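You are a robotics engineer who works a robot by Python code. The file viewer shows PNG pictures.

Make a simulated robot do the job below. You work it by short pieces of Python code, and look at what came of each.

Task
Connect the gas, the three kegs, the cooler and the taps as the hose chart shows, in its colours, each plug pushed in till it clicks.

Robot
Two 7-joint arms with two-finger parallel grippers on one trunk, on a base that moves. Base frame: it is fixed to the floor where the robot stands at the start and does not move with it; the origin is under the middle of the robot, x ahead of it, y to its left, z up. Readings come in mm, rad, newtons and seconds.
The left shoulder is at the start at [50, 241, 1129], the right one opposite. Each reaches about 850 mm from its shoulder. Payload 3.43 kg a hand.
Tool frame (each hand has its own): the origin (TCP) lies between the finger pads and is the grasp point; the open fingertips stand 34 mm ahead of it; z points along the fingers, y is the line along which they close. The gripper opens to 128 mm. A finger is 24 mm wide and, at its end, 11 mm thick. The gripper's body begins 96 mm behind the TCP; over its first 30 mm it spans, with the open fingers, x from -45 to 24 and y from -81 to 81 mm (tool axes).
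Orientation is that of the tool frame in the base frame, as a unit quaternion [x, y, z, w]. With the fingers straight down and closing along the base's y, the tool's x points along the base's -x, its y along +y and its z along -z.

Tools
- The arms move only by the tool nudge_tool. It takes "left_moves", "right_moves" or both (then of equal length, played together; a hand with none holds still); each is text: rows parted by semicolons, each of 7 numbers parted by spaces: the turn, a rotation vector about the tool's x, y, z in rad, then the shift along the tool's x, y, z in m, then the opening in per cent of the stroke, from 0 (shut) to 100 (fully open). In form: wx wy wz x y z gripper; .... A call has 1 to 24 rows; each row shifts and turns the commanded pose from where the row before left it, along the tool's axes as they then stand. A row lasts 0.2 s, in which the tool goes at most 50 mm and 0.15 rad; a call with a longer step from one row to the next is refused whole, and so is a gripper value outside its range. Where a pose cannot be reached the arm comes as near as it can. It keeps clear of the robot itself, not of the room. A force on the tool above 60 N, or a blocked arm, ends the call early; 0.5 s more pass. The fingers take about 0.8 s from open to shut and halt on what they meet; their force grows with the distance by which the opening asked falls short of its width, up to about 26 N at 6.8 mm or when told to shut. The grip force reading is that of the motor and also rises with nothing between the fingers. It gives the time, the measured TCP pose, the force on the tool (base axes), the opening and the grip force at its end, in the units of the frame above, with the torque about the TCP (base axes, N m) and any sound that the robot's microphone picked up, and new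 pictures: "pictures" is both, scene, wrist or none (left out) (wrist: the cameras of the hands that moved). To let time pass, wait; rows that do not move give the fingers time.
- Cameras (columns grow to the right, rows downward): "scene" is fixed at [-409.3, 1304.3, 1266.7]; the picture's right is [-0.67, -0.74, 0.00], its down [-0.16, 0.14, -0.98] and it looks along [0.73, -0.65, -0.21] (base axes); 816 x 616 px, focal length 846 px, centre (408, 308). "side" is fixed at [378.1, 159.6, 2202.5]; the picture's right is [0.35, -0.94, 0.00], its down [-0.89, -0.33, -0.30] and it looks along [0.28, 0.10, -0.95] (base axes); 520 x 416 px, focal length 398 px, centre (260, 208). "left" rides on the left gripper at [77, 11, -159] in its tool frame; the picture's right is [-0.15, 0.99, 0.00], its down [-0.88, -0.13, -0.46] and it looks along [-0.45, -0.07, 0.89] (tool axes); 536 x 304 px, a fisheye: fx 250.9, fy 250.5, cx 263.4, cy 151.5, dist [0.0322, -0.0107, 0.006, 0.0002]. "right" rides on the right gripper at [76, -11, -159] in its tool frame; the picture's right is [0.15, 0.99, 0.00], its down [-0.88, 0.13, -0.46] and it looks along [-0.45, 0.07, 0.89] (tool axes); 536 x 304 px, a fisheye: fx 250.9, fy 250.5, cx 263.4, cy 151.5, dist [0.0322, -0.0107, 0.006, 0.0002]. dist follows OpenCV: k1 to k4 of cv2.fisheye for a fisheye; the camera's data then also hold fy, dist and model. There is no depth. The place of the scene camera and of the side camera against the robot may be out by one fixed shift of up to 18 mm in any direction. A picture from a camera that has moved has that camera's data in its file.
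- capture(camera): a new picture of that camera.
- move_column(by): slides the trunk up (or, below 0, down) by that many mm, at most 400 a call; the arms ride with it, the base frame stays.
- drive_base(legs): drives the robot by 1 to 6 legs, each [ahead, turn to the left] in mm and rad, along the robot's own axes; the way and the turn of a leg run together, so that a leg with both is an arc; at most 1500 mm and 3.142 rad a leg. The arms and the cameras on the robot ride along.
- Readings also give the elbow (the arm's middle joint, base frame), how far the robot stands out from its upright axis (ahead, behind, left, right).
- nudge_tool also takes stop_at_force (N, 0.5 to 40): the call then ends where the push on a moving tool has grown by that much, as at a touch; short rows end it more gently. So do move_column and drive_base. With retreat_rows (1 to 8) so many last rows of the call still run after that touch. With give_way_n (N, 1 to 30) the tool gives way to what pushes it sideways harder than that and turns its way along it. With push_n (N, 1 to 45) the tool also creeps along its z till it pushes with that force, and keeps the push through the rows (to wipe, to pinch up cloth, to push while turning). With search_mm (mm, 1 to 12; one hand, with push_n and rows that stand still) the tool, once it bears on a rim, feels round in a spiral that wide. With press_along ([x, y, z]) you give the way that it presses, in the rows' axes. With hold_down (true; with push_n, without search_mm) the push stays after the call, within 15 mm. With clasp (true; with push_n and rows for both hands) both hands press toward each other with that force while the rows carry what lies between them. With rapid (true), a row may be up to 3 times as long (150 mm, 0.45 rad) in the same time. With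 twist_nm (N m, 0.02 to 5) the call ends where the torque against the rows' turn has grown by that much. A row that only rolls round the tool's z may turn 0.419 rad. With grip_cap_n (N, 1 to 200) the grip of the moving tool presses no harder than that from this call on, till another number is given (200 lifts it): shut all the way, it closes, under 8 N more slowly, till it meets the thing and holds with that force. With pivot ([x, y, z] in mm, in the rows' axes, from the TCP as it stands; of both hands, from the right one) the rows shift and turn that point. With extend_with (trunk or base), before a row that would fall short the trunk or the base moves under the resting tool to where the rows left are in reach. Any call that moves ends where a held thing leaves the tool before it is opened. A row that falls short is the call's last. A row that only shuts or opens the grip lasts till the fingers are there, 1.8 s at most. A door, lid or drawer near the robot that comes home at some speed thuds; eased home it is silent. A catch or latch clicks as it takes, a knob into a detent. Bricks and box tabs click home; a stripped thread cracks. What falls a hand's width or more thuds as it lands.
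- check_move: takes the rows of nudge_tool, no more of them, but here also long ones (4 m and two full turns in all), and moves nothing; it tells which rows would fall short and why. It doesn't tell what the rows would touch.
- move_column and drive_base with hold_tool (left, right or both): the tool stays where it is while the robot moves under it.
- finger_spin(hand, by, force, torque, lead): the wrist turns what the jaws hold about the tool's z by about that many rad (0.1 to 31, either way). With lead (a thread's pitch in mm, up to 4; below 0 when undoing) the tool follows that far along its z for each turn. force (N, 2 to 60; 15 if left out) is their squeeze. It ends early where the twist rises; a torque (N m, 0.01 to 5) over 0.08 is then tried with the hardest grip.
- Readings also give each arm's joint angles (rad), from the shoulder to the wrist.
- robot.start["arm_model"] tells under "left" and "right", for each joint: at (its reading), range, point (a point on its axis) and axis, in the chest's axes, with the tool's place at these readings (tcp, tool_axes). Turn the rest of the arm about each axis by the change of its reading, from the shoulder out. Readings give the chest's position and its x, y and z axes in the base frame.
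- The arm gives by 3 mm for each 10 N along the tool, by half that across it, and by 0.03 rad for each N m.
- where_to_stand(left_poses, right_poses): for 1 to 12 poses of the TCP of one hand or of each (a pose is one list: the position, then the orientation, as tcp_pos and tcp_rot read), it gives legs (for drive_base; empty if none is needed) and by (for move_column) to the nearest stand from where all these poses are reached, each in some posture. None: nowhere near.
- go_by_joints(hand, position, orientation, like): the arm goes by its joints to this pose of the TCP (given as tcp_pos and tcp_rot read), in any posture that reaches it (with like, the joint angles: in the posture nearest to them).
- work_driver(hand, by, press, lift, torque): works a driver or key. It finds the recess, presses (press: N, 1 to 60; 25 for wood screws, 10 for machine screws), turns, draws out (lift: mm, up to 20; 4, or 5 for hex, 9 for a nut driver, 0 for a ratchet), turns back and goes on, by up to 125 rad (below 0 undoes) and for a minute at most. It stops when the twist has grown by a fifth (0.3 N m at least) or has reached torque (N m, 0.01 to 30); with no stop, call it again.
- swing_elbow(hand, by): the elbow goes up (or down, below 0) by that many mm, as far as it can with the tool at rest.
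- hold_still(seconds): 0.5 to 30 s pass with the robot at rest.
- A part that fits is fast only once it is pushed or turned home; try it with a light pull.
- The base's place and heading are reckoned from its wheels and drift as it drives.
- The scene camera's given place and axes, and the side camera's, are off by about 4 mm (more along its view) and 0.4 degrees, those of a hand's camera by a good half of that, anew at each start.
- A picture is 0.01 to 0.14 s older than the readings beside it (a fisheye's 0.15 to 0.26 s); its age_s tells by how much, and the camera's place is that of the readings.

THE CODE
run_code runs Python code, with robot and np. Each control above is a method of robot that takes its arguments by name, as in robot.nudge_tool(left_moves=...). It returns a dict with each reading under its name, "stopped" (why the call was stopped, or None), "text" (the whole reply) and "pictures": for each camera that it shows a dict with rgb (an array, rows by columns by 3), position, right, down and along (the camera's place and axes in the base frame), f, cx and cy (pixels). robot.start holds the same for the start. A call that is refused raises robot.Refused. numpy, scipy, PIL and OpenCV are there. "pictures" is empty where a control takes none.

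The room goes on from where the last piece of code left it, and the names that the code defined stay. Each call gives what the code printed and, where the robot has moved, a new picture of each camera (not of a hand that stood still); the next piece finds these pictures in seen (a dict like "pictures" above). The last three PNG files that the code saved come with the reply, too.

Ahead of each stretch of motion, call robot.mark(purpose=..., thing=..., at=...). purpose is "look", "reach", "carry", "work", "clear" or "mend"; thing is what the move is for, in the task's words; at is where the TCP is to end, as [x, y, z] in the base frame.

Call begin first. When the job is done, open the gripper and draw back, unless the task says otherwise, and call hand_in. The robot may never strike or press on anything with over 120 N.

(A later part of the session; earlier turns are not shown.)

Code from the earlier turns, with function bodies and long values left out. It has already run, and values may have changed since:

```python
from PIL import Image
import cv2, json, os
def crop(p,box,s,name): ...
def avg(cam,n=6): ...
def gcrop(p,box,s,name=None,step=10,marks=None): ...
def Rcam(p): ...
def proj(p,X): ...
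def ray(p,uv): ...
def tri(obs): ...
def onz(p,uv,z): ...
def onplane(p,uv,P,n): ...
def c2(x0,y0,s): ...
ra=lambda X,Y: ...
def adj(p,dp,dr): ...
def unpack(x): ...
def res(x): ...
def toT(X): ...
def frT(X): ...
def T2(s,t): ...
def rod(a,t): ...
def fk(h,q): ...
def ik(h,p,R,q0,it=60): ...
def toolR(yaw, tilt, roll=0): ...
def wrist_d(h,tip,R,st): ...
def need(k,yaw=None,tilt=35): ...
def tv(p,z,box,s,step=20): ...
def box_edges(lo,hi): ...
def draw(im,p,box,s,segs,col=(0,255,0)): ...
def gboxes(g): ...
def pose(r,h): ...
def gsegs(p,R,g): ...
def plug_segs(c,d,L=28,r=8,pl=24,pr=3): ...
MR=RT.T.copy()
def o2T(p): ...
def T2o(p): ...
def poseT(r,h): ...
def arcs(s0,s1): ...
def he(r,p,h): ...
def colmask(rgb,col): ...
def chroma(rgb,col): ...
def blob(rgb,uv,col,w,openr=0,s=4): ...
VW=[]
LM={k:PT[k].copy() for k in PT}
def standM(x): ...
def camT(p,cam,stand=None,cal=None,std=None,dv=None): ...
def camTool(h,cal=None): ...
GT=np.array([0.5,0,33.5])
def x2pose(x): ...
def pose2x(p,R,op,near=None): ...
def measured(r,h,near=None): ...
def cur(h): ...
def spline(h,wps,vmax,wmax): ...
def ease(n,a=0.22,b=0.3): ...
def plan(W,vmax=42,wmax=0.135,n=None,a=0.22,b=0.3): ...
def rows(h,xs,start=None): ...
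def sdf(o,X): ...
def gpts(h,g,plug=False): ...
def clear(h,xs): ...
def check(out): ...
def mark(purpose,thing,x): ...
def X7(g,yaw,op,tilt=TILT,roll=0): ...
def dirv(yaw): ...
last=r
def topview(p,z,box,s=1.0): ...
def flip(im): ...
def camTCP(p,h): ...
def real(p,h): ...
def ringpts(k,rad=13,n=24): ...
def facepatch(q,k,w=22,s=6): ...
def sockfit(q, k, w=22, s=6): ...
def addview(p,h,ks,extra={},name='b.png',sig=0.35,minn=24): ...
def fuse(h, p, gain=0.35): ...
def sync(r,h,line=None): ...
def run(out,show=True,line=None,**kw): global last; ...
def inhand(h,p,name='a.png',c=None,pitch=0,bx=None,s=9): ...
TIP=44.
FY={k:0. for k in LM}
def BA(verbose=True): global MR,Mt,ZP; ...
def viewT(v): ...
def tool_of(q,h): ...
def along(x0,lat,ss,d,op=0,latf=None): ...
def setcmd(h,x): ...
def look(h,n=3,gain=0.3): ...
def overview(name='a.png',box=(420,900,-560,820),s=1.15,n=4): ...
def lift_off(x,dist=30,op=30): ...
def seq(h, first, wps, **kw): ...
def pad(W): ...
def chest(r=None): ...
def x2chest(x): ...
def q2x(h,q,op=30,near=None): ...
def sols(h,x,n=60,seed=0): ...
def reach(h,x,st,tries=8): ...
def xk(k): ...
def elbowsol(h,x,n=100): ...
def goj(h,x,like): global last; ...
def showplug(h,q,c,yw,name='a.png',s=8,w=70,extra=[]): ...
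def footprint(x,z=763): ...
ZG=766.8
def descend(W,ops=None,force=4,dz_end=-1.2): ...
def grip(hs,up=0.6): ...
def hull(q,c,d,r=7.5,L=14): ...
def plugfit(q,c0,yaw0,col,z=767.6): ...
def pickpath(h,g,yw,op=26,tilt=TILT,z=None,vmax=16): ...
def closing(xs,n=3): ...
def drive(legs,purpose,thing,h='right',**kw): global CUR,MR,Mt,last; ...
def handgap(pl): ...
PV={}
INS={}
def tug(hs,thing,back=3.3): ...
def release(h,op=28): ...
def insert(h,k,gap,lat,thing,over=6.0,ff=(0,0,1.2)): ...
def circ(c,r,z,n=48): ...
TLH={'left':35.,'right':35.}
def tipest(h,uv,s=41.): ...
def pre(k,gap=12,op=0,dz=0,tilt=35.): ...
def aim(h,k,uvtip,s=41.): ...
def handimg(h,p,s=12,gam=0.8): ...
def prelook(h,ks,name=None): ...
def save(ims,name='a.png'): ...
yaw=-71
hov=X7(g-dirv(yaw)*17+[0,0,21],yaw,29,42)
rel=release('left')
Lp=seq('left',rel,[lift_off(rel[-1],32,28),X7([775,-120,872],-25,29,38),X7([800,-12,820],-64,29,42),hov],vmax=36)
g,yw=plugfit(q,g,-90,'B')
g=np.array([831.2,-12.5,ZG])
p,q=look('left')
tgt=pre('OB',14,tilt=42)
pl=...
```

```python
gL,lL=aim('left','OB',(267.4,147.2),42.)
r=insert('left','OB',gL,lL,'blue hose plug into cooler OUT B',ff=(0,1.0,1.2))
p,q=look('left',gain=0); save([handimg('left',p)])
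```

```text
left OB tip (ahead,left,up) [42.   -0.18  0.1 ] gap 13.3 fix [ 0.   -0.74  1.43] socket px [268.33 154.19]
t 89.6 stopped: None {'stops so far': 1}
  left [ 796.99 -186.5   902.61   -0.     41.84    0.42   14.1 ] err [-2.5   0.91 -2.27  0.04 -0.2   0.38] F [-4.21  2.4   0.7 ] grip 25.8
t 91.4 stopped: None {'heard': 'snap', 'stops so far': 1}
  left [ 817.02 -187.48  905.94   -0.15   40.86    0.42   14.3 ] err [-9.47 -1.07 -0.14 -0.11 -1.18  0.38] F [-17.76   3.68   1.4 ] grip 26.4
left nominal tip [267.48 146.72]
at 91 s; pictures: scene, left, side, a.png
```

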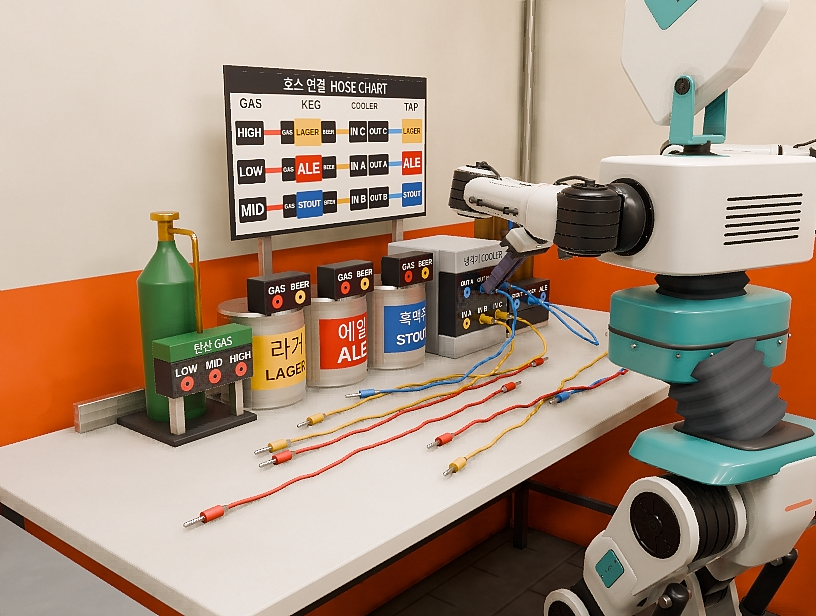

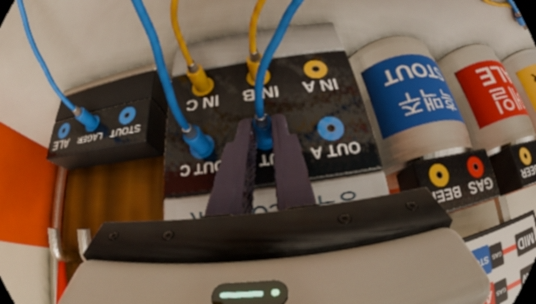

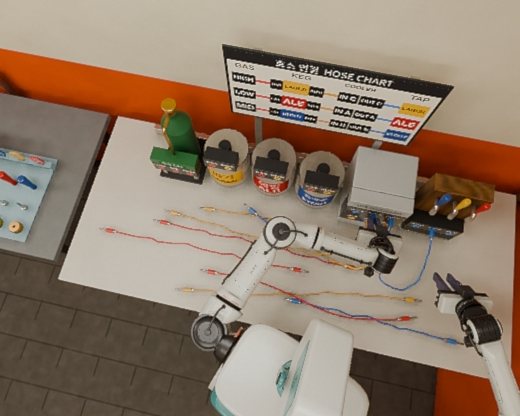

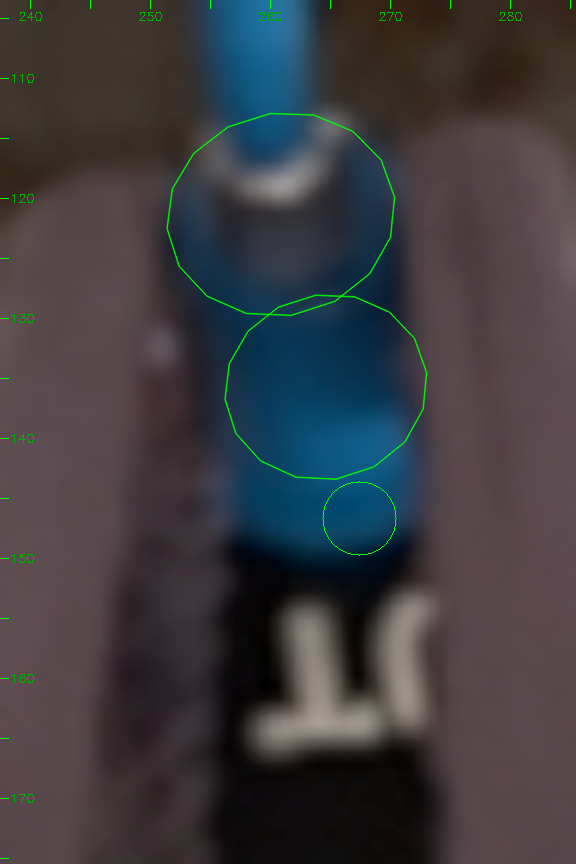

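```python
def tug(h,thing,F0=5.5):
    # back from the pressed state to a light pull, using the stiffness just seen
    x0,lat,gap,d=INS[h]; x=cur(h); m=measured(last,h,x); F=-(MR@np.array(last[h+'_ft_force']))@d
    defl=(x[:3]-m[:3])@d; c=np.clip(defl/max(F,5),0.42,0.56); back=c*(F+F0); s_end=(x[:3]-x0[:3])@d-back
    xs=along(x0,lat,[s_end+0.5*back,s_end+0.15*back,s_end,s_end,s_end],d); mark('work',thing,xs[-1]); return run({h:xs})
r=tug('left','blue hose plug in cooler OUT B')
p,q=look('left',gain=0); addview(p,'left',['IA','OA','TS','TA','SB','SG'],name=None,sig=0.3); BA(); q=viewT(VW[-1])
def seated(q,ks,w=26,s=7):
    ims=[]
    for k in ks:
        c=LM[k]-dirv(FY[k])*14; cc=proj(q,c)[0].astype(int); cc=np.clip(cc,w,[q['rgb'].shape[1]-w,q['rgb'].shape[0]-w]); bx=(cc[0]-w,cc[1]-w,cc[0]+w,cc[1]+w)
        im=gcrop(q,bx,s,step=0); im=np.clip((im/255.)**0.7*255,0,255).astype(np.uint8); draw(im,q,bx,s,plug_segs(c,dirv(FY[k]),r=7.5)[:32]); cv2.putText(im,k,(4,16),0,0.6,(255,255,255),1); ims.append(im)
    return ims
save(seated(q,['IB','IC','OC','TL']))
```

```text
t 92.5 stopped: None {'left_mean force': [2.54, 0.36, 2.95], 'right_mean force': [-0.26, 0.17, 0.06], 'stops so far': 1}
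  left [ 816.2  -187.96  905.58   -0.09   42.55    0.16   14.1 ] err [ 2.11 -0.55  0.71 -0.04  0.51  0.12] F [4.03 0.65 4.2 ] grip 26.3
  IA (array([-0.95,  1.47]), np.float64(12.51), 69)
  OA (array([-0.72,  1.16]), np.float64(12.34), 72)
  TS (array([-0.02,  1.48]), np.float64(12.56), 50)
  TA (array([-0.45,  1.57]), np.float64(12.51), 29)
  SB (array([-0.7,  1.1]), np.float64(12.44), 72)
  SG (array([-1.03,  1.07]), np.float64(12.91), 59)
cost 62.0 n 634 ZP 768.49 dv [-0.29  0.43 -0.75  0.45  0.83  0.2 ]
left [ 1.13 -0.72 -1.25 -2.37  0.14 -4.01]
right [-0.54  0.32 -0.39 -2.36  3.16  0.6 ]
{0: array([0., 0., 0.]), 1: array([-2.66, -1.27, -0.  ]), 2: array([ 0., -0.,  0.]), 3: array([-3.9 , -2.46, -3.35])}
at 93 s; pictures: scene, side, a.png
```

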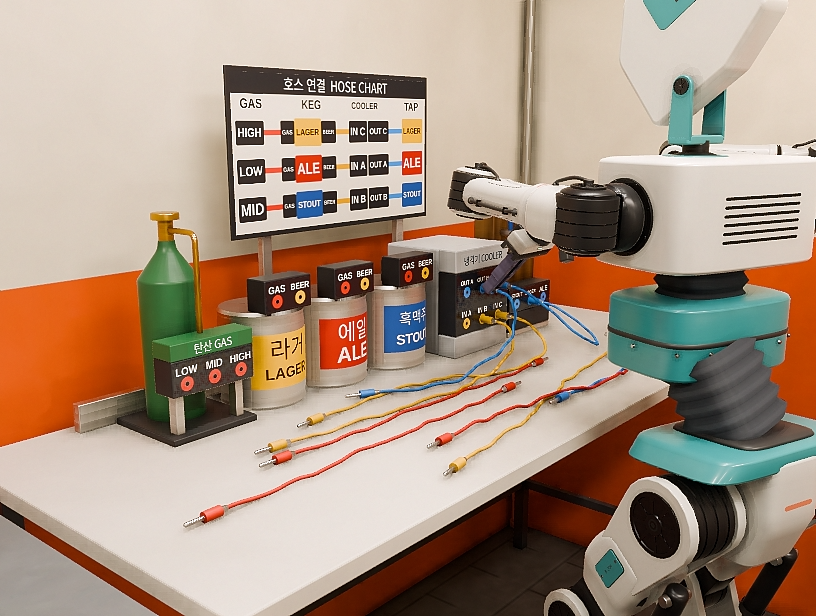

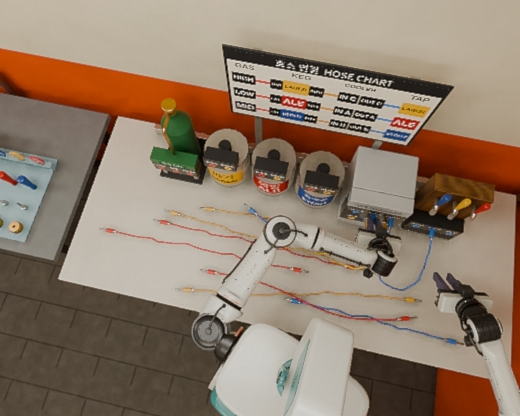

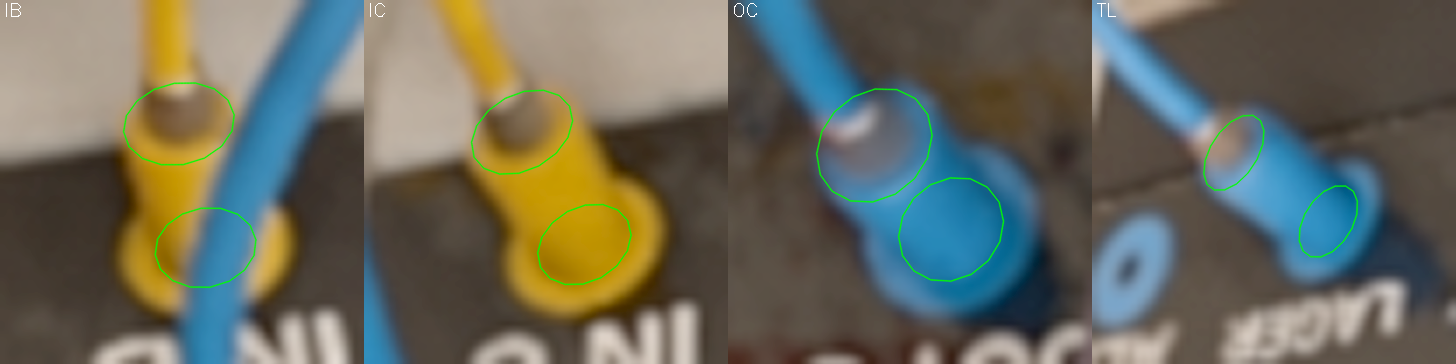

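```python
cv_=camT(avg('scene',4),'scene'); sv=camT(avg('side',4),'side')
b1=blob(cv_['rgb'],(366,393),'B',12,openr=2); b2=blob(sv['rgb'],(252,210),'B',7,openr=1); print(b1,b2,tri([(cv_,b1),(sv,b2)]))
B1L=tri([(cv_,b1),(sv,b2)])[0]
save([gcrop(cv_,(330,370,410,420),9),gcrop(sv,(222,190,282,240),9)])
tests={'B1L':('right',X7([B1L[0],B1L[1],767],62,0)),'TS':('right',pre('TS',-36)),'TSp':('right',pre('TS',14)),'AG35':('right',pre('AG',-36)),'AG42':('right',pre('AG',-36,tilt=42)),'SB':('left',pre('SB',-36)),'SBp':('left',pre('SB',14)),'LOW':('left',pre('LOW',-36)),'R2L':('left',xk('R2L')),'R3L':('left',xk('R3L')),'Y3L':('left',xk('Y3L')),'AB':('left',pre('AB',-36)),'IA':('right',pre('IA',14)),'TA':('right',pre('TA',-36)),'OAl':('left',pre('OA',-36)),'B3L':('right',xk('B3L')),'B3R':('right',xk('B3R'))}
for st in [(280,12,0,1129),(278,20,6,1129),(265,22,10,1129),(250,22,14,1129)]:
    print(st)
    for k,(h,x) in tests.items():
        qq=reach(h,x,st); print('   ',k,h,None if qq is None else qq)
```

```text
[366.75 392.36] [251.78 210.34] (array([802.67, 229.59, 768.81]), [np.float64(0.31418500898560325), np.float64(0.31418500898568513)])
(280, 12, 0, 1129)
    B1L right [ 1.36 -0.1  -1.76  1.15 -1.87  0.74 -2.85]
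    TS right [ 1.61  1.24 -1.84  1.91 -2.12  0.91 -2.23]
    TSp right [ 1.63  1.38 -1.87  2.1  -2.2   0.95 -2.17]
    AG35 right None
    AG42 right None
    SB left [ 1.72  0.14 -1.58  1.57  1.11 -1.5   1.45]
    SBp left [ 1.73  0.16 -1.57  1.75  1.12 -1.58  1.6 ]
    LOW left [ 1.54  1.39 -1.69  1.36  1.62 -0.81 -0.04]
    R2L left [ 1.42  1.59 -1.87  1.61  0.9  -1.22  1.87]
    R3L left [ 1.57  0.69 -2.17  2.35  1.23 -1.76 -2.97]
    Y3L left None
    AB left [ 1.72  0.66 -1.59  1.85  1.13 -1.39  1.25]
    IA right [ 1.68  0.68 -1.96  2.17 -2.33  1.28 -1.45]
    TA right [ 1.59  1.4  -1.81  1.69 -1.85  0.78 -2.7 ]
    OAl left [ 1.63 -0.21 -1.65  1.29  1.03 -1.47  1.54]
    B3L right [ 1.29  0.78 -1.95  2.45 -2.31  0.79 -2.87]
    B3R right [ 1.55  1.82 -2.17  2.37 -2.51  1.56 -0.81]
(278, 20, 6, 1129)
    B1L right [ 1.39  0.08 -1.78  1.32 -1.95  0.73 -2.7 ]
    TS right [ 1.63  1.44 -1.87  1.98 -2.13  0.91 -2.26]
    TSp right [ 1.65  1.58 -1.9   2.16 -2.2   0.94 -2.22]
    AG35 right [ 1.83 -0.29 -1.78  0.97 -1.81  1.35 -1.73]
    AG42 right [ 1.85 -0.28 -1.84  1.11 -1.92  1.33 -1.57]
    SB left [ 1.71 -0.02 -1.57  1.42  1.11 -1.46  1.37]
    SBp left [ 1.72  0.01 -1.56  1.62  1.11 -1.54  1.52]
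    LOW left [ 1.51  1.19 -1.65  1.28  1.6  -0.82 -0.02]
    R2L left [ 1.42  1.4  -1.84  1.57  0.9  -1.27  1.87]
    R3L left [ 1.83  0.36 -2.39  2.26  1.4  -1.46 -2.97]
    Y3L left None
    AB left [ 1.71  0.48 -1.58  1.72  1.13 -1.36  1.2 ]
    IA right [ 1.68  0.85 -1.98  2.27 -2.36  1.31 -1.43]
    TA right [ 1.63  1.59 -1.85  1.74 -1.84  0.78 -2.74]
    OAl left None
    B3L right None
    B3R right [ 1.52  2.03 -2.16  2.39 -2.56  1.5  -0.88]
(265, 22, 10, 1129)
    B1L right [ 1.39  0.17 -1.78  1.36 -1.96  0.73 -2.68]
    TS right [ 1.65  1.53 -1.88  1.98 -2.12  0.9  -2.29]
    TSp right [ 1.66  1.68 -1.91  2.16 -2.19  0.94 -2.25]
    AG35 right [ 1.83 -0.19 -1.8   1.04 -1.82  1.36 -1.7 ]
    AG42 right [ 1.85 -0.18 -1.86  1.16 -1.93  1.34 -1.55]
    SB left [ 1.7  -0.14 -1.57  1.26  1.12 -1.4   1.28]
    SBp left [ 1.72 -0.08 -1.56  1.49  1.11 -1.49  1.43]
    LOW left [ 1.49  1.02 -1.6   1.14  1.61 -0.85 -0.07]
    R2L left [ 1.41  1.24 -1.81  1.47  0.92 -1.28  1.85]
    R3L left None
    Y3L left [ 1.85  0.53 -2.54  2.45  1.17 -1.48 -2.94]
    AB left [ 1.7   0.35 -1.58  1.58  1.14 -1.32  1.13]
    IA right [ 1.68  0.96 -1.99  2.29 -2.38  1.31 -1.45]
    TA right [ 1.65  1.68 -1.86  1.73 -1.82  0.78 -2.78]
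    OAl left None
    B3L right None
    B3R right [ 1.51  2.12 -2.15  2.38 -2.56  1.47 -0.9 ]
(250, 22, 14, 1129)
    B1L right [ 1.4   0.26 -1.78  1.38 -1.97  0.72 -2.67]
    TS right [ 1.66  1.62 -1.89  1.97 -2.11  0.9  -2.32]
    TSp right [ 1.67  1.77 -1.91  2.15 -2.17  0.93 -2.29]
    AG35 right [ 1.83 -0.09 -1.81  1.08 -1.83  1.37 -1.69]
    AG42 right [ 1.85 -0.09 -1.87  1.2  -1.94  1.35 -1.54]
    SB left [ 1.7  -0.26 -1.56  1.09  1.13 -1.35  1.17]
    SBp left [ 1.71 -0.18 -1.56  1.35  1.11 -1.43  1.34]
    LOW left [ 1.47  0.82 -1.55  0.95  1.63 -0.88 -0.15]
    R2L left [ 1.41  1.07 -1.8   1.34  0.94 -1.28  1.81]
    R3L left [ 1.32  0.47 -1.8   2.05  1.1  -1.98  2.95]
    Y3L left [ 1.28  0.79 -1.87  2.36  0.96 -1.98  2.97]
    AB left [ 1.69  0.22 -1.57  1.42  1.16 -1.28  1.04]
    IA right [ 1.68  1.06 -1.99  2.3  -2.38  1.31 -1.47]
    TA right [ 1.68  1.75 -1.88  1.71 -1.81  0.79 -2.81]
    OAl left None
    B3L right None
    B3R right [ 1.49  2.2  -2.14  2.36 -2.55  1.45 -0.92]
at 93 s; pictures: a.png
```

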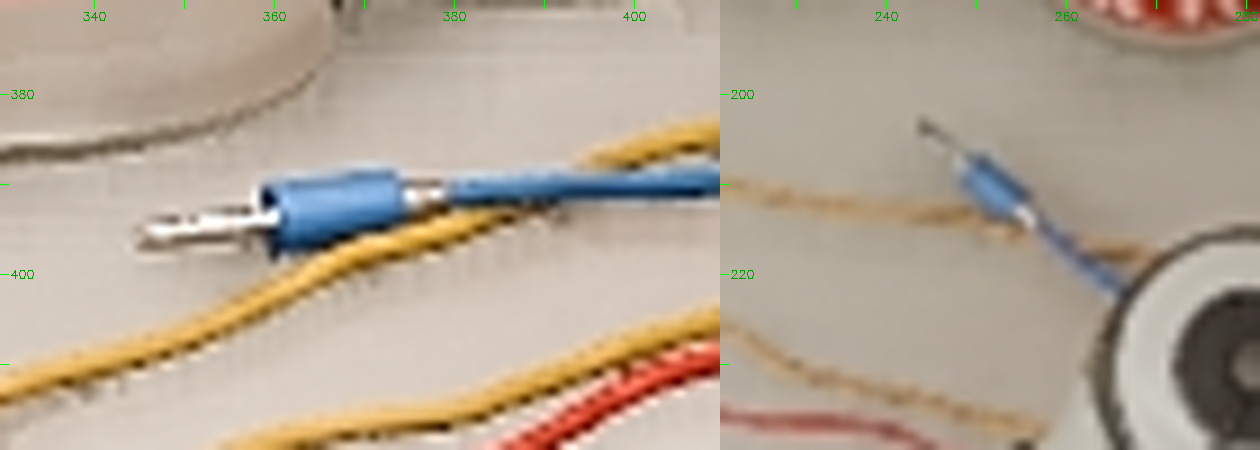

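```python
rel=release('left'); Lp=seq('left',rel,[lift_off(rel[-1],32,28),X7([745,-140,975],5,28,38),X7([700,-50,1010],15,28,35)],vmax=36)
Rp=plan({'right':[X7([570,-310,1010],14,28)]},n=len(Lp)-2)['right']; Rp=np.vstack([[cur('right')]*(len(Lp)-len(Rp)),Rp])
pl={'left':Lp,'right':Rp}; check(pl); print(handgap(pl)); TLH['left']=35.
mark('clear','blue hose plug in cooler OUT B',Lp[-1]); r=run(pl)
r=drive([[48,float(np.radians(21.7))]],'reach','blue hose plug')
```

```text
left 10 rows {'finger': (11.4, 'cooler', 1), 'body': (91.6, 'cooler', 1), 'cam': (184.4, 'cooler', 0)}
right 10 rows {'finger': (171.3, 'taps', 1), 'body': (226.7, 'taps', 1), 'cam': (289.8, 'wall', 1)}
every row is in reach
97.0
t 95.6 stopped: None {'stops so far': 1}
  left [ 700.67  -48.88 1007.58   14.98   35.03    0.04   28.1 ] err [ 0.67  1.12 -2.42 -0.02  0.03  0.04] F [ 0.2  -0.73  0.4 ] grip 0.1
  right [ 572.08 -309.41 1007.98   13.95   34.72   -0.06   28.5 ] err [ 2.08  0.59 -2.02 -0.05 -0.28 -0.06] F [ 0.75 -0.41  0.5 ] grip 0.1
left [ 739.46  123.58 1009.72   36.91   34.9     0.02   28.  ] 28.1 [2.059, 0.276, -1.721, 1.908, 1.511, -1.766, 2.162]
right [ 716.17 -165.75 1007.98   35.87   35.09    0.09   28.  ] 28.5 [2.1, 1.258, -1.738, 2.33, -1.52, 1.164, -2.611]
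97.4 None None [ 275.77   12.   1128.4 ] 1.6392120606324192
at 97 s; pictures: scene, right, left, side
```

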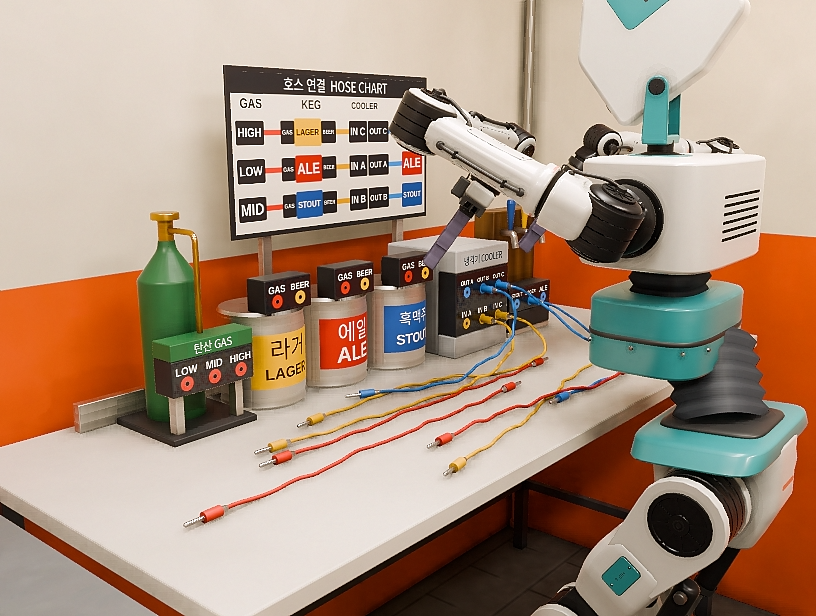

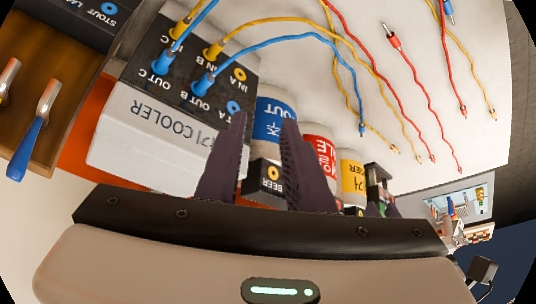

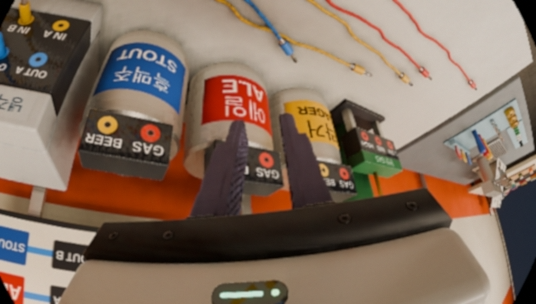

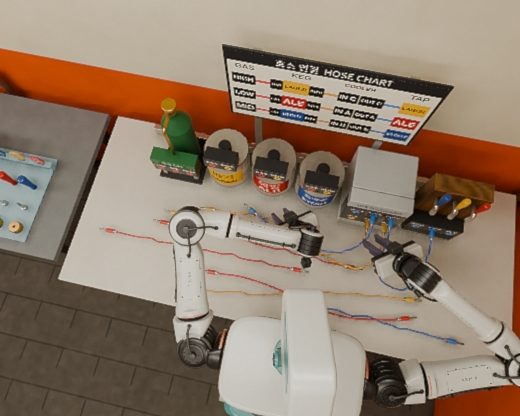

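```python
p,q=look('left'); addview(p,'left',['IA','OA','SB','SG','AG','LG'],name='b.png',sig=0.4); vL=VW[-1]
p,q=look('right'); addview(p,'right',['IA','OA','SB','TS'],name='c.png'); vR=VW[-1]
BA(); qL_,qR_=viewT(vL),viewT(vR)
Image.fromarray(np.vstack([tv(qL_,766,(660,860,60,620),2.6),tv(qR_,766,(480,860,-200,360),2.6)])).save('a.png')
```

```text
IA (array([1.24, 1.08]), np.float64(12.54), 32)
  OA (array([1.33, 1.11]), np.float64(12.58), 57)
  SB (array([0.86, 0.95]), np.float64(12.5), 60)
  SG (array([0.69, 0.83]), np.float64(12.53), 59)
  AG (array([0.71, 0.33]), np.float64(12.57), 44)
  LG (array([1.28, 0.16]), np.float64(13.2), 18)
  IA (array([ 0.7, -1.1]), np.float64(12.05), 39)
  OA (array([-0.08, -1.02]), np.float64(11.87), 31)
  SB (array([ 0.69, -0.45]), np.float64(12.14), 45)
  TS (array([ 0.86, -1.31]), np.float64(12.24), 52)
cost 64.3 n 667 ZP 768.47 dv [ 0.19  0.09  0.61 -0.28 -0.74  0.1 ]
left [ 1.13 -0.75 -1.27 -2.35  0.1  -3.85]
right [-0.54  0.38 -0.38 -2.21  3.13  0.54]
{0: array([0., 0., 0.]), 1: array([-2.61, -1.25,  0.  ]), 2: array([ 0., -0., -0.]), 3: array([-3.83, -2.44, -3.32]), 4: array([-4.08, -2.8 , -3.71])}
at 97 s; pictures: b.png, c.png, a.png
```

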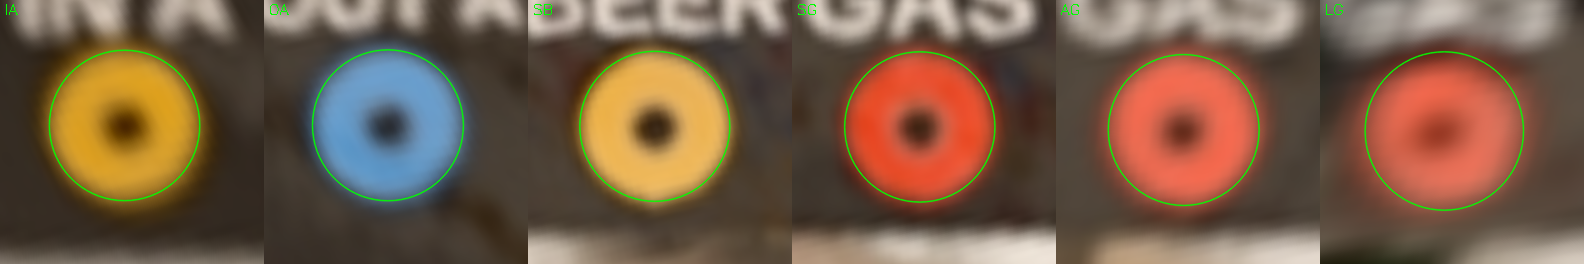

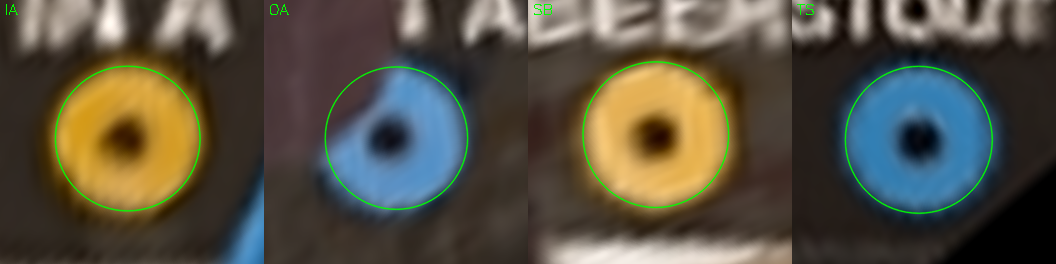

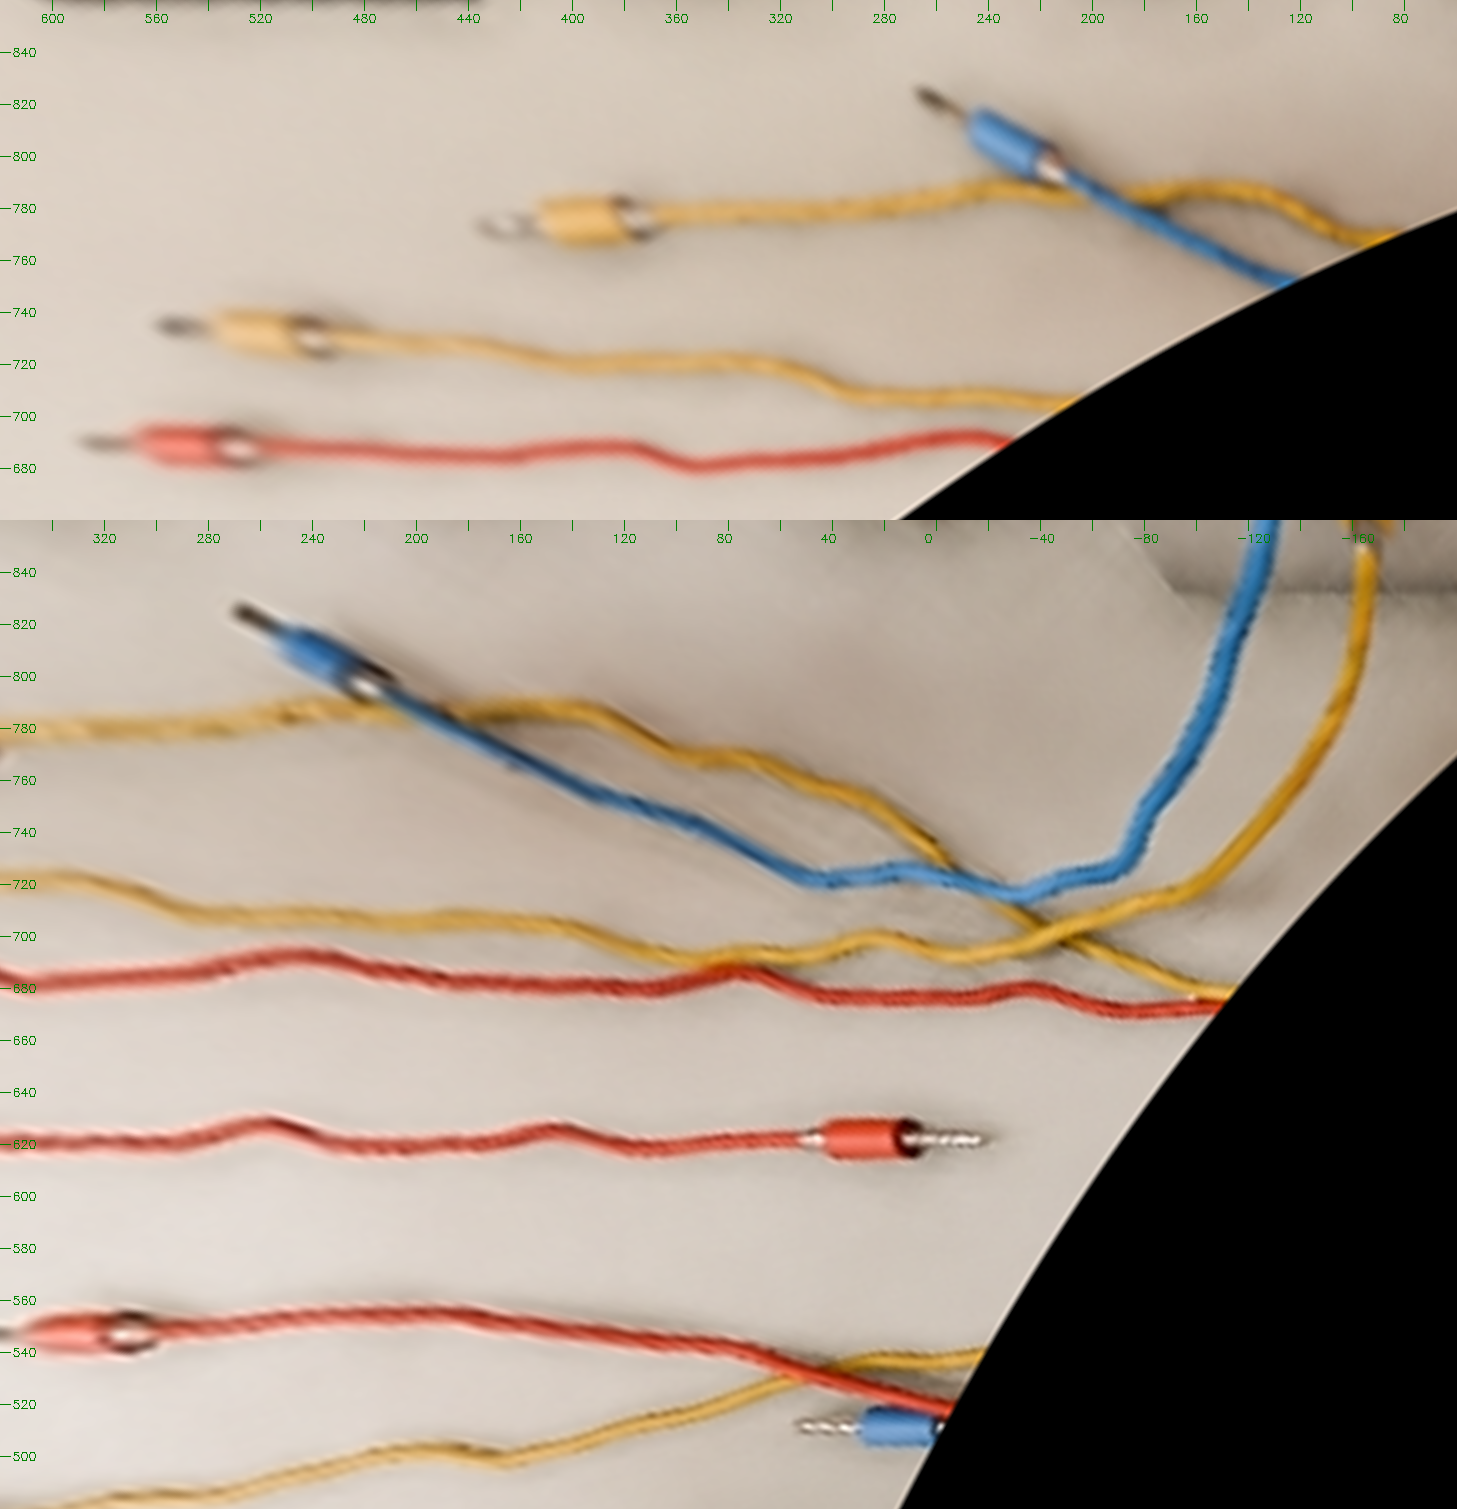

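```python
gB,ywB=plugfit(qL_,[803.5,229],58,'B'); gY2,ywY2=plugfit(qL_,[732,514],87,'Y'); gY1,ywY1=plugfit(qL_,[775,392],92,'Y'); print(plugfit(qL_,LM['R1L'],90,'R'),LM['R1L'])
ywB=59; hovR=X7(np.r_[gB[:2],ZG]+dirv(ywB)*12+[0,0,24],ywB,21); hovL=X7(np.r_[gY2[:2],ZG]-dirv(86)*11+[0,0,21],86,26)
pl=plan({'left':[X7([735,380,930],68,26),hovL],'right':[X7([770,110,925],52,22),hovR]},vmax=40); check(pl); print(handgap(pl),clear('right',X7(np.r_[gB[:2],ZG]+dirv(ywB)*24,ywB,21)))
```

```text
plug [803.26 232.24  59.34] score 34.0
plug [730.59 505.81  85.23] score 8.0
plug [773.66 395.67  91.33] score 11.1
plug [687.96 538.33  88.65] score 19.9
(array([687.96, 538.33, 767.6 ]), np.float64(88.64924773068057)) [687.94 542.98 768.42]
left 14 rows {'finger': (104.1, 'gaspanel', 10), 'body': (71.3, 'gaspanel', 13), 'cam': (140.8, 'kegL', 13)}
right 14 rows {'finger': (53.0, 'kegA', 13), 'body': (32.0, 'headA', 13), 'cam': (104.1, 'headS', 12)}
every row is in reach
48.0 {'finger': (50.2, 'kegA', 0), 'body': (26.9, 'kegA', 0), 'cam': (105.9, 'headS', 0)}
at 97 s; pictures: scene, side
```

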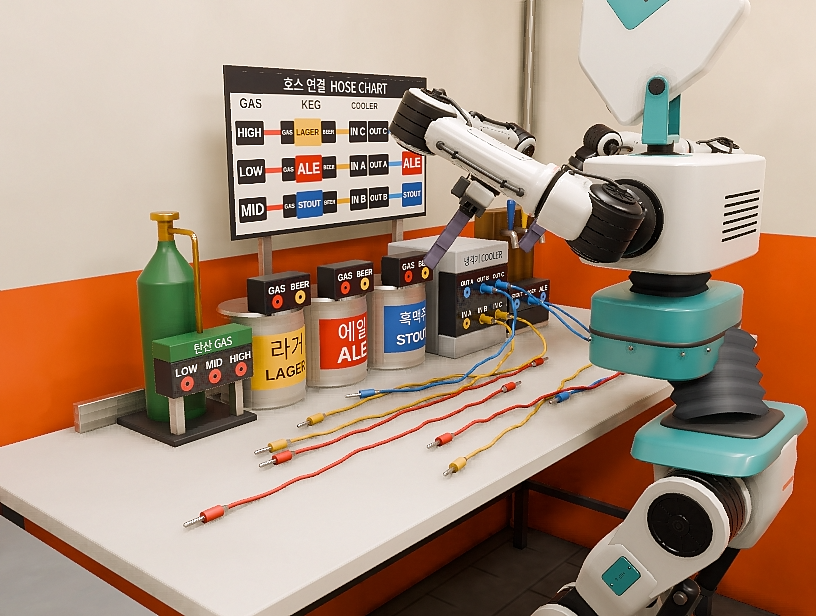

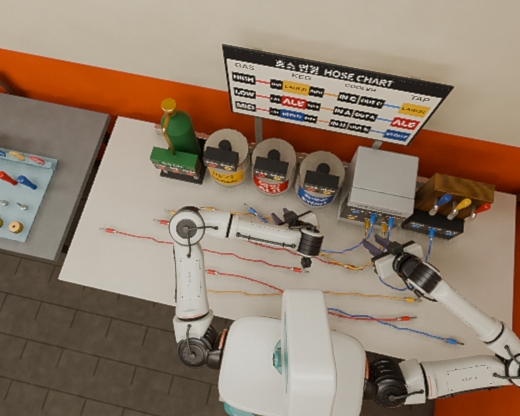

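```python
hovL=X7(np.array([732,512,ZG])-dirv(86)*9+[0,0,22],86,26)
pl=plan({'left':[X7([735,395,925],70,26),hovL],'right':[X7([770,100,925],52,22),hovR]},vmax=40); print(handgap(pl))
mark('reach','blue hose plug',hovR); r=run(pl)
p,qR_=look('right',gain=0.5); gB,ywB=plugfit(qR_,gB,59,'B')
p,qL_=look('left',gain=0.5); gY2,ywY2=plugfit(qL_,[732,513],87,'Y')
a=showplug('right',qR_,gB,ywB,name=None,extra=footprint(X7([gB[0],gB[1],ZG],ywB,20))+footprint(X7(np.array([gB[0],gB[1],ZG])+dirv(ywB)*22,ywB,20)),w=45,s=9)
b=showplug('left',qL_,gY2,ywY2,name=None,extra=footprint(X7([gY2[0],gY2[1],ZG],ywY2,24)),w=45,s=9); save([a,b])
Image.fromarray(tv(qR_,763.5,(750,850,180,300),8,10)).save('b.png')
```

```text
56.1
t 100.9 stopped: None {'stops so far': 1}
  left [731.96 503.8  786.71  86.04  34.81  -0.13  26.4 ] err [ 0.59  0.78 -2.09  0.04 -0.19 -0.13] F [0.29 0.67 0.1 ] grip 0.1
  right [811.06 241.72 790.86  58.57  34.95  -0.22  21.9 ] err [ 1.62 -0.8   0.06 -0.43 -0.05 -0.22] F [ 0.84  0.99 -0.1 ] grip 0.1
plug [801.94 228.01  60.96] score 35.3
plug [729.24 511.08  85.86] score 16.9
box (np.int64(222), np.int64(47), np.int64(312), np.int64(137)) scale 9
box (np.int64(220), np.int64(68), np.int64(310), np.int64(158)) scale 9
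at 101 s; pictures: scene, right, left, side, a.png, b.png
```

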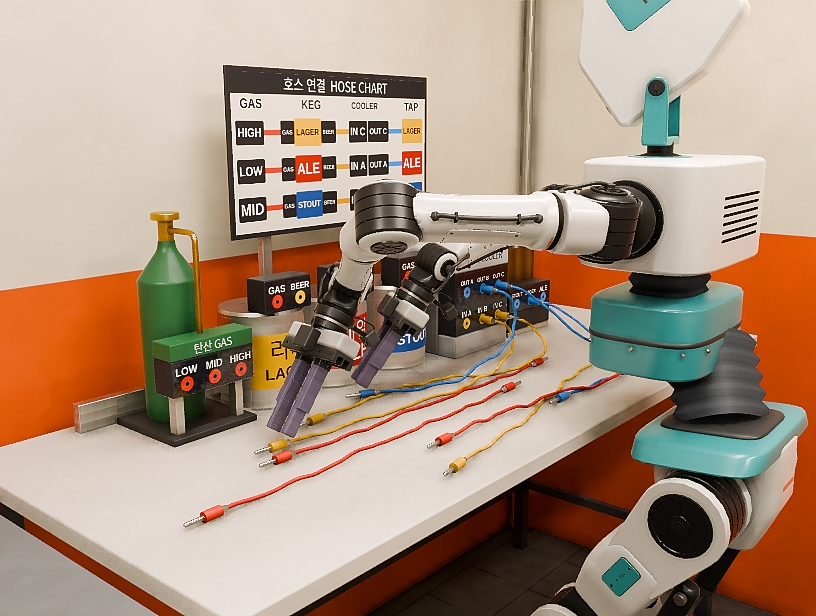

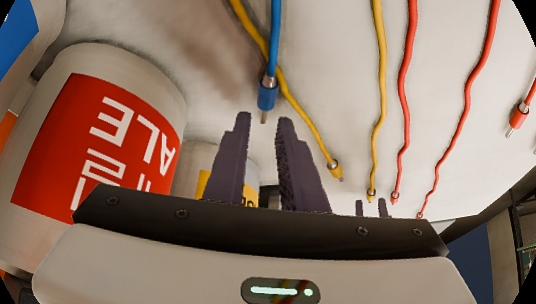

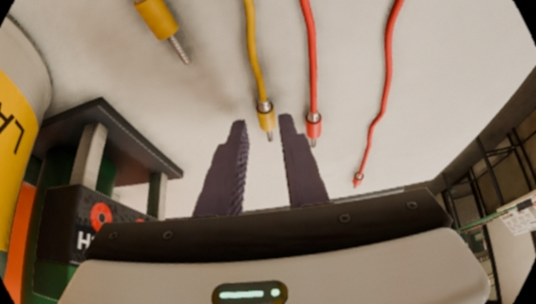

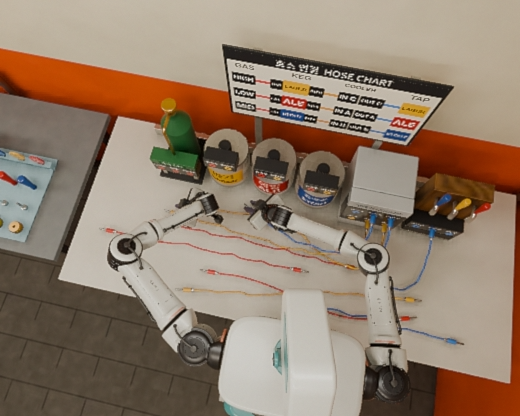

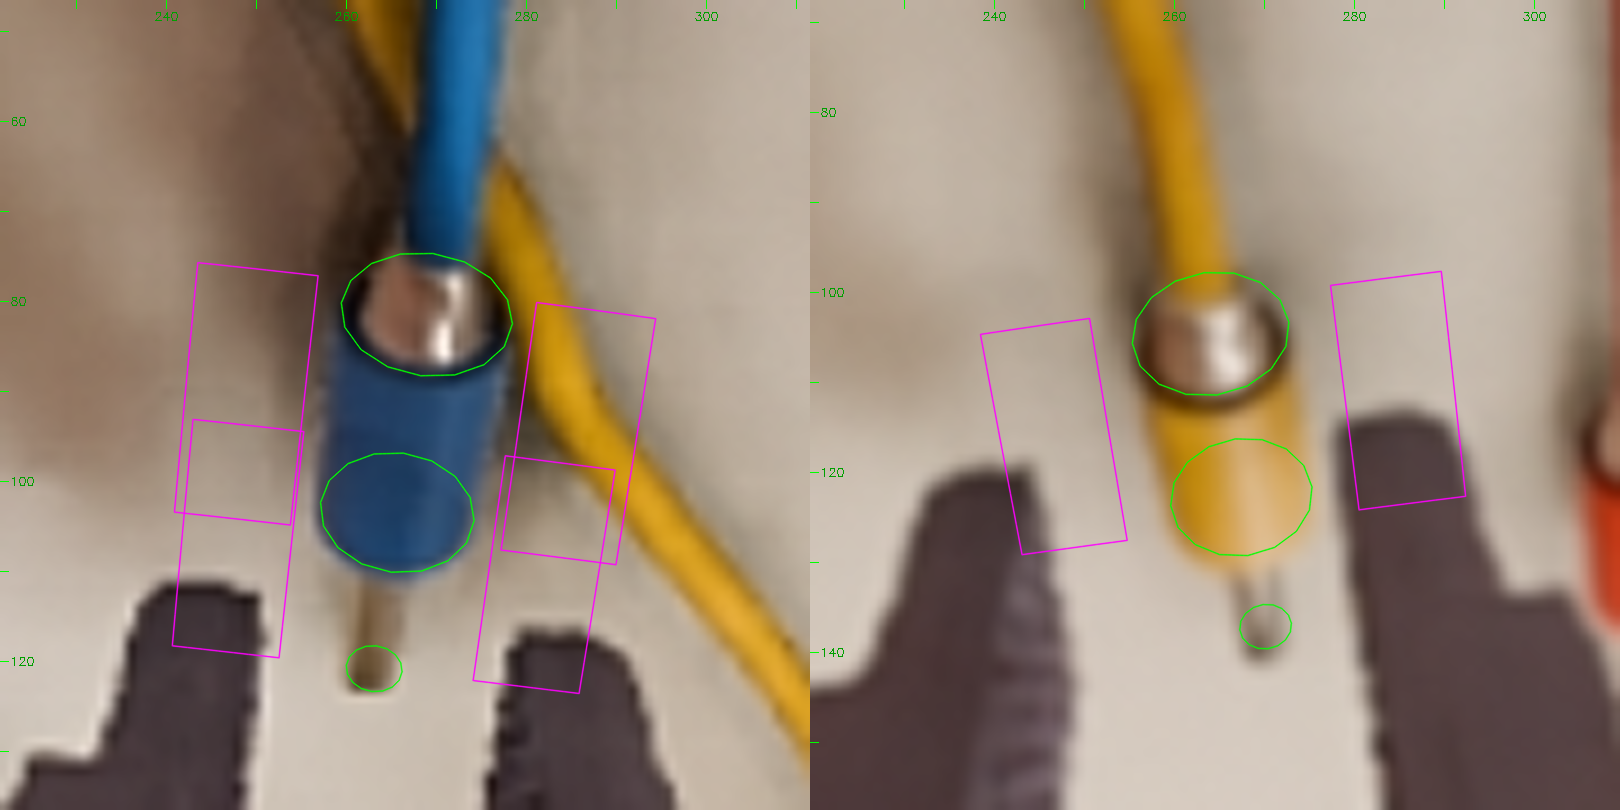

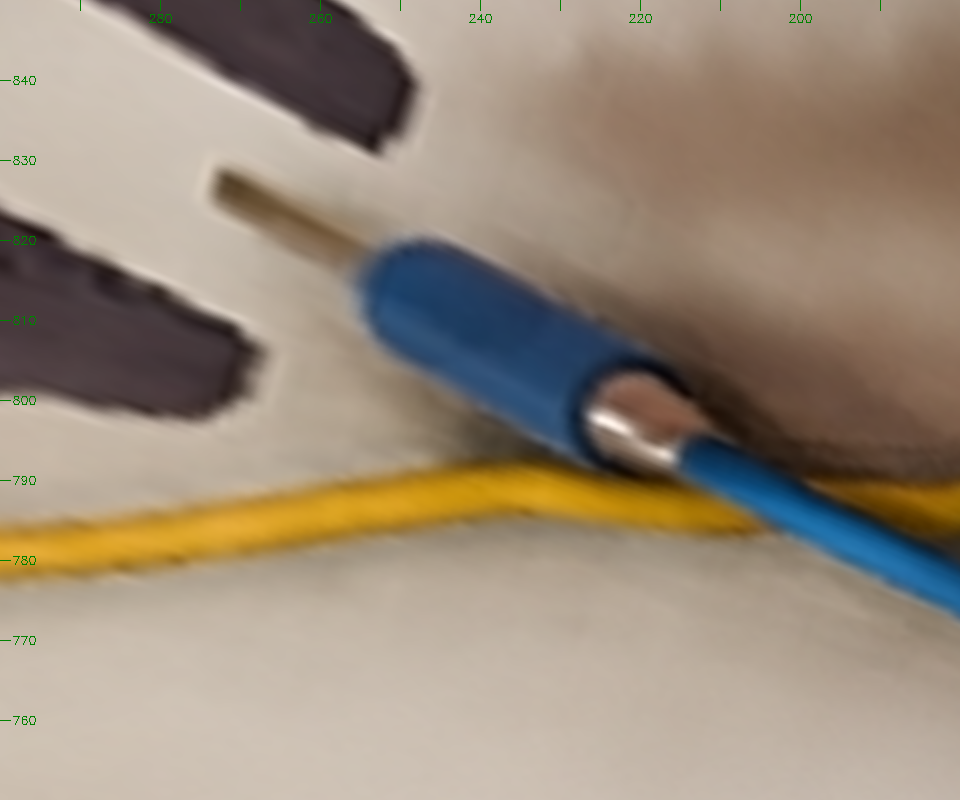

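```python
d=dirv(60.5); g=np.r_[gB[:2],ZG]+d*0.8
xs=np.array([X7(g+d*a+[0,0,b],60.5,22) for a,b in ((20,17),(26,10),(28,4),(27,1.2),(22,0.8),(16,0.8),(10,0.8),(5,0.8),(1.5,0.8),(0,0.8),(0,0.8))])
mark('reach','blue hose plug',xs[-1]); r=run({'right':xs},stop_at_force=3.5)
p,q=look('right',gain=0.3); save([handimg('right',p),gcrop(q,(215,60,325,204),6)])
```

```text
t 103.7 stopped: None {'stops so far': 1}
  right [802.42 228.68 767.46  60.74  34.98  -0.2   21.9 ] err [ 0.09 -0.03 -0.14  0.24 -0.02 -0.2 ] F [0.61 0.72 0.5 ] grip 0.1
right nominal tip [257.8  149.64]
at 104 s; pictures: scene, right, side, a.png
```

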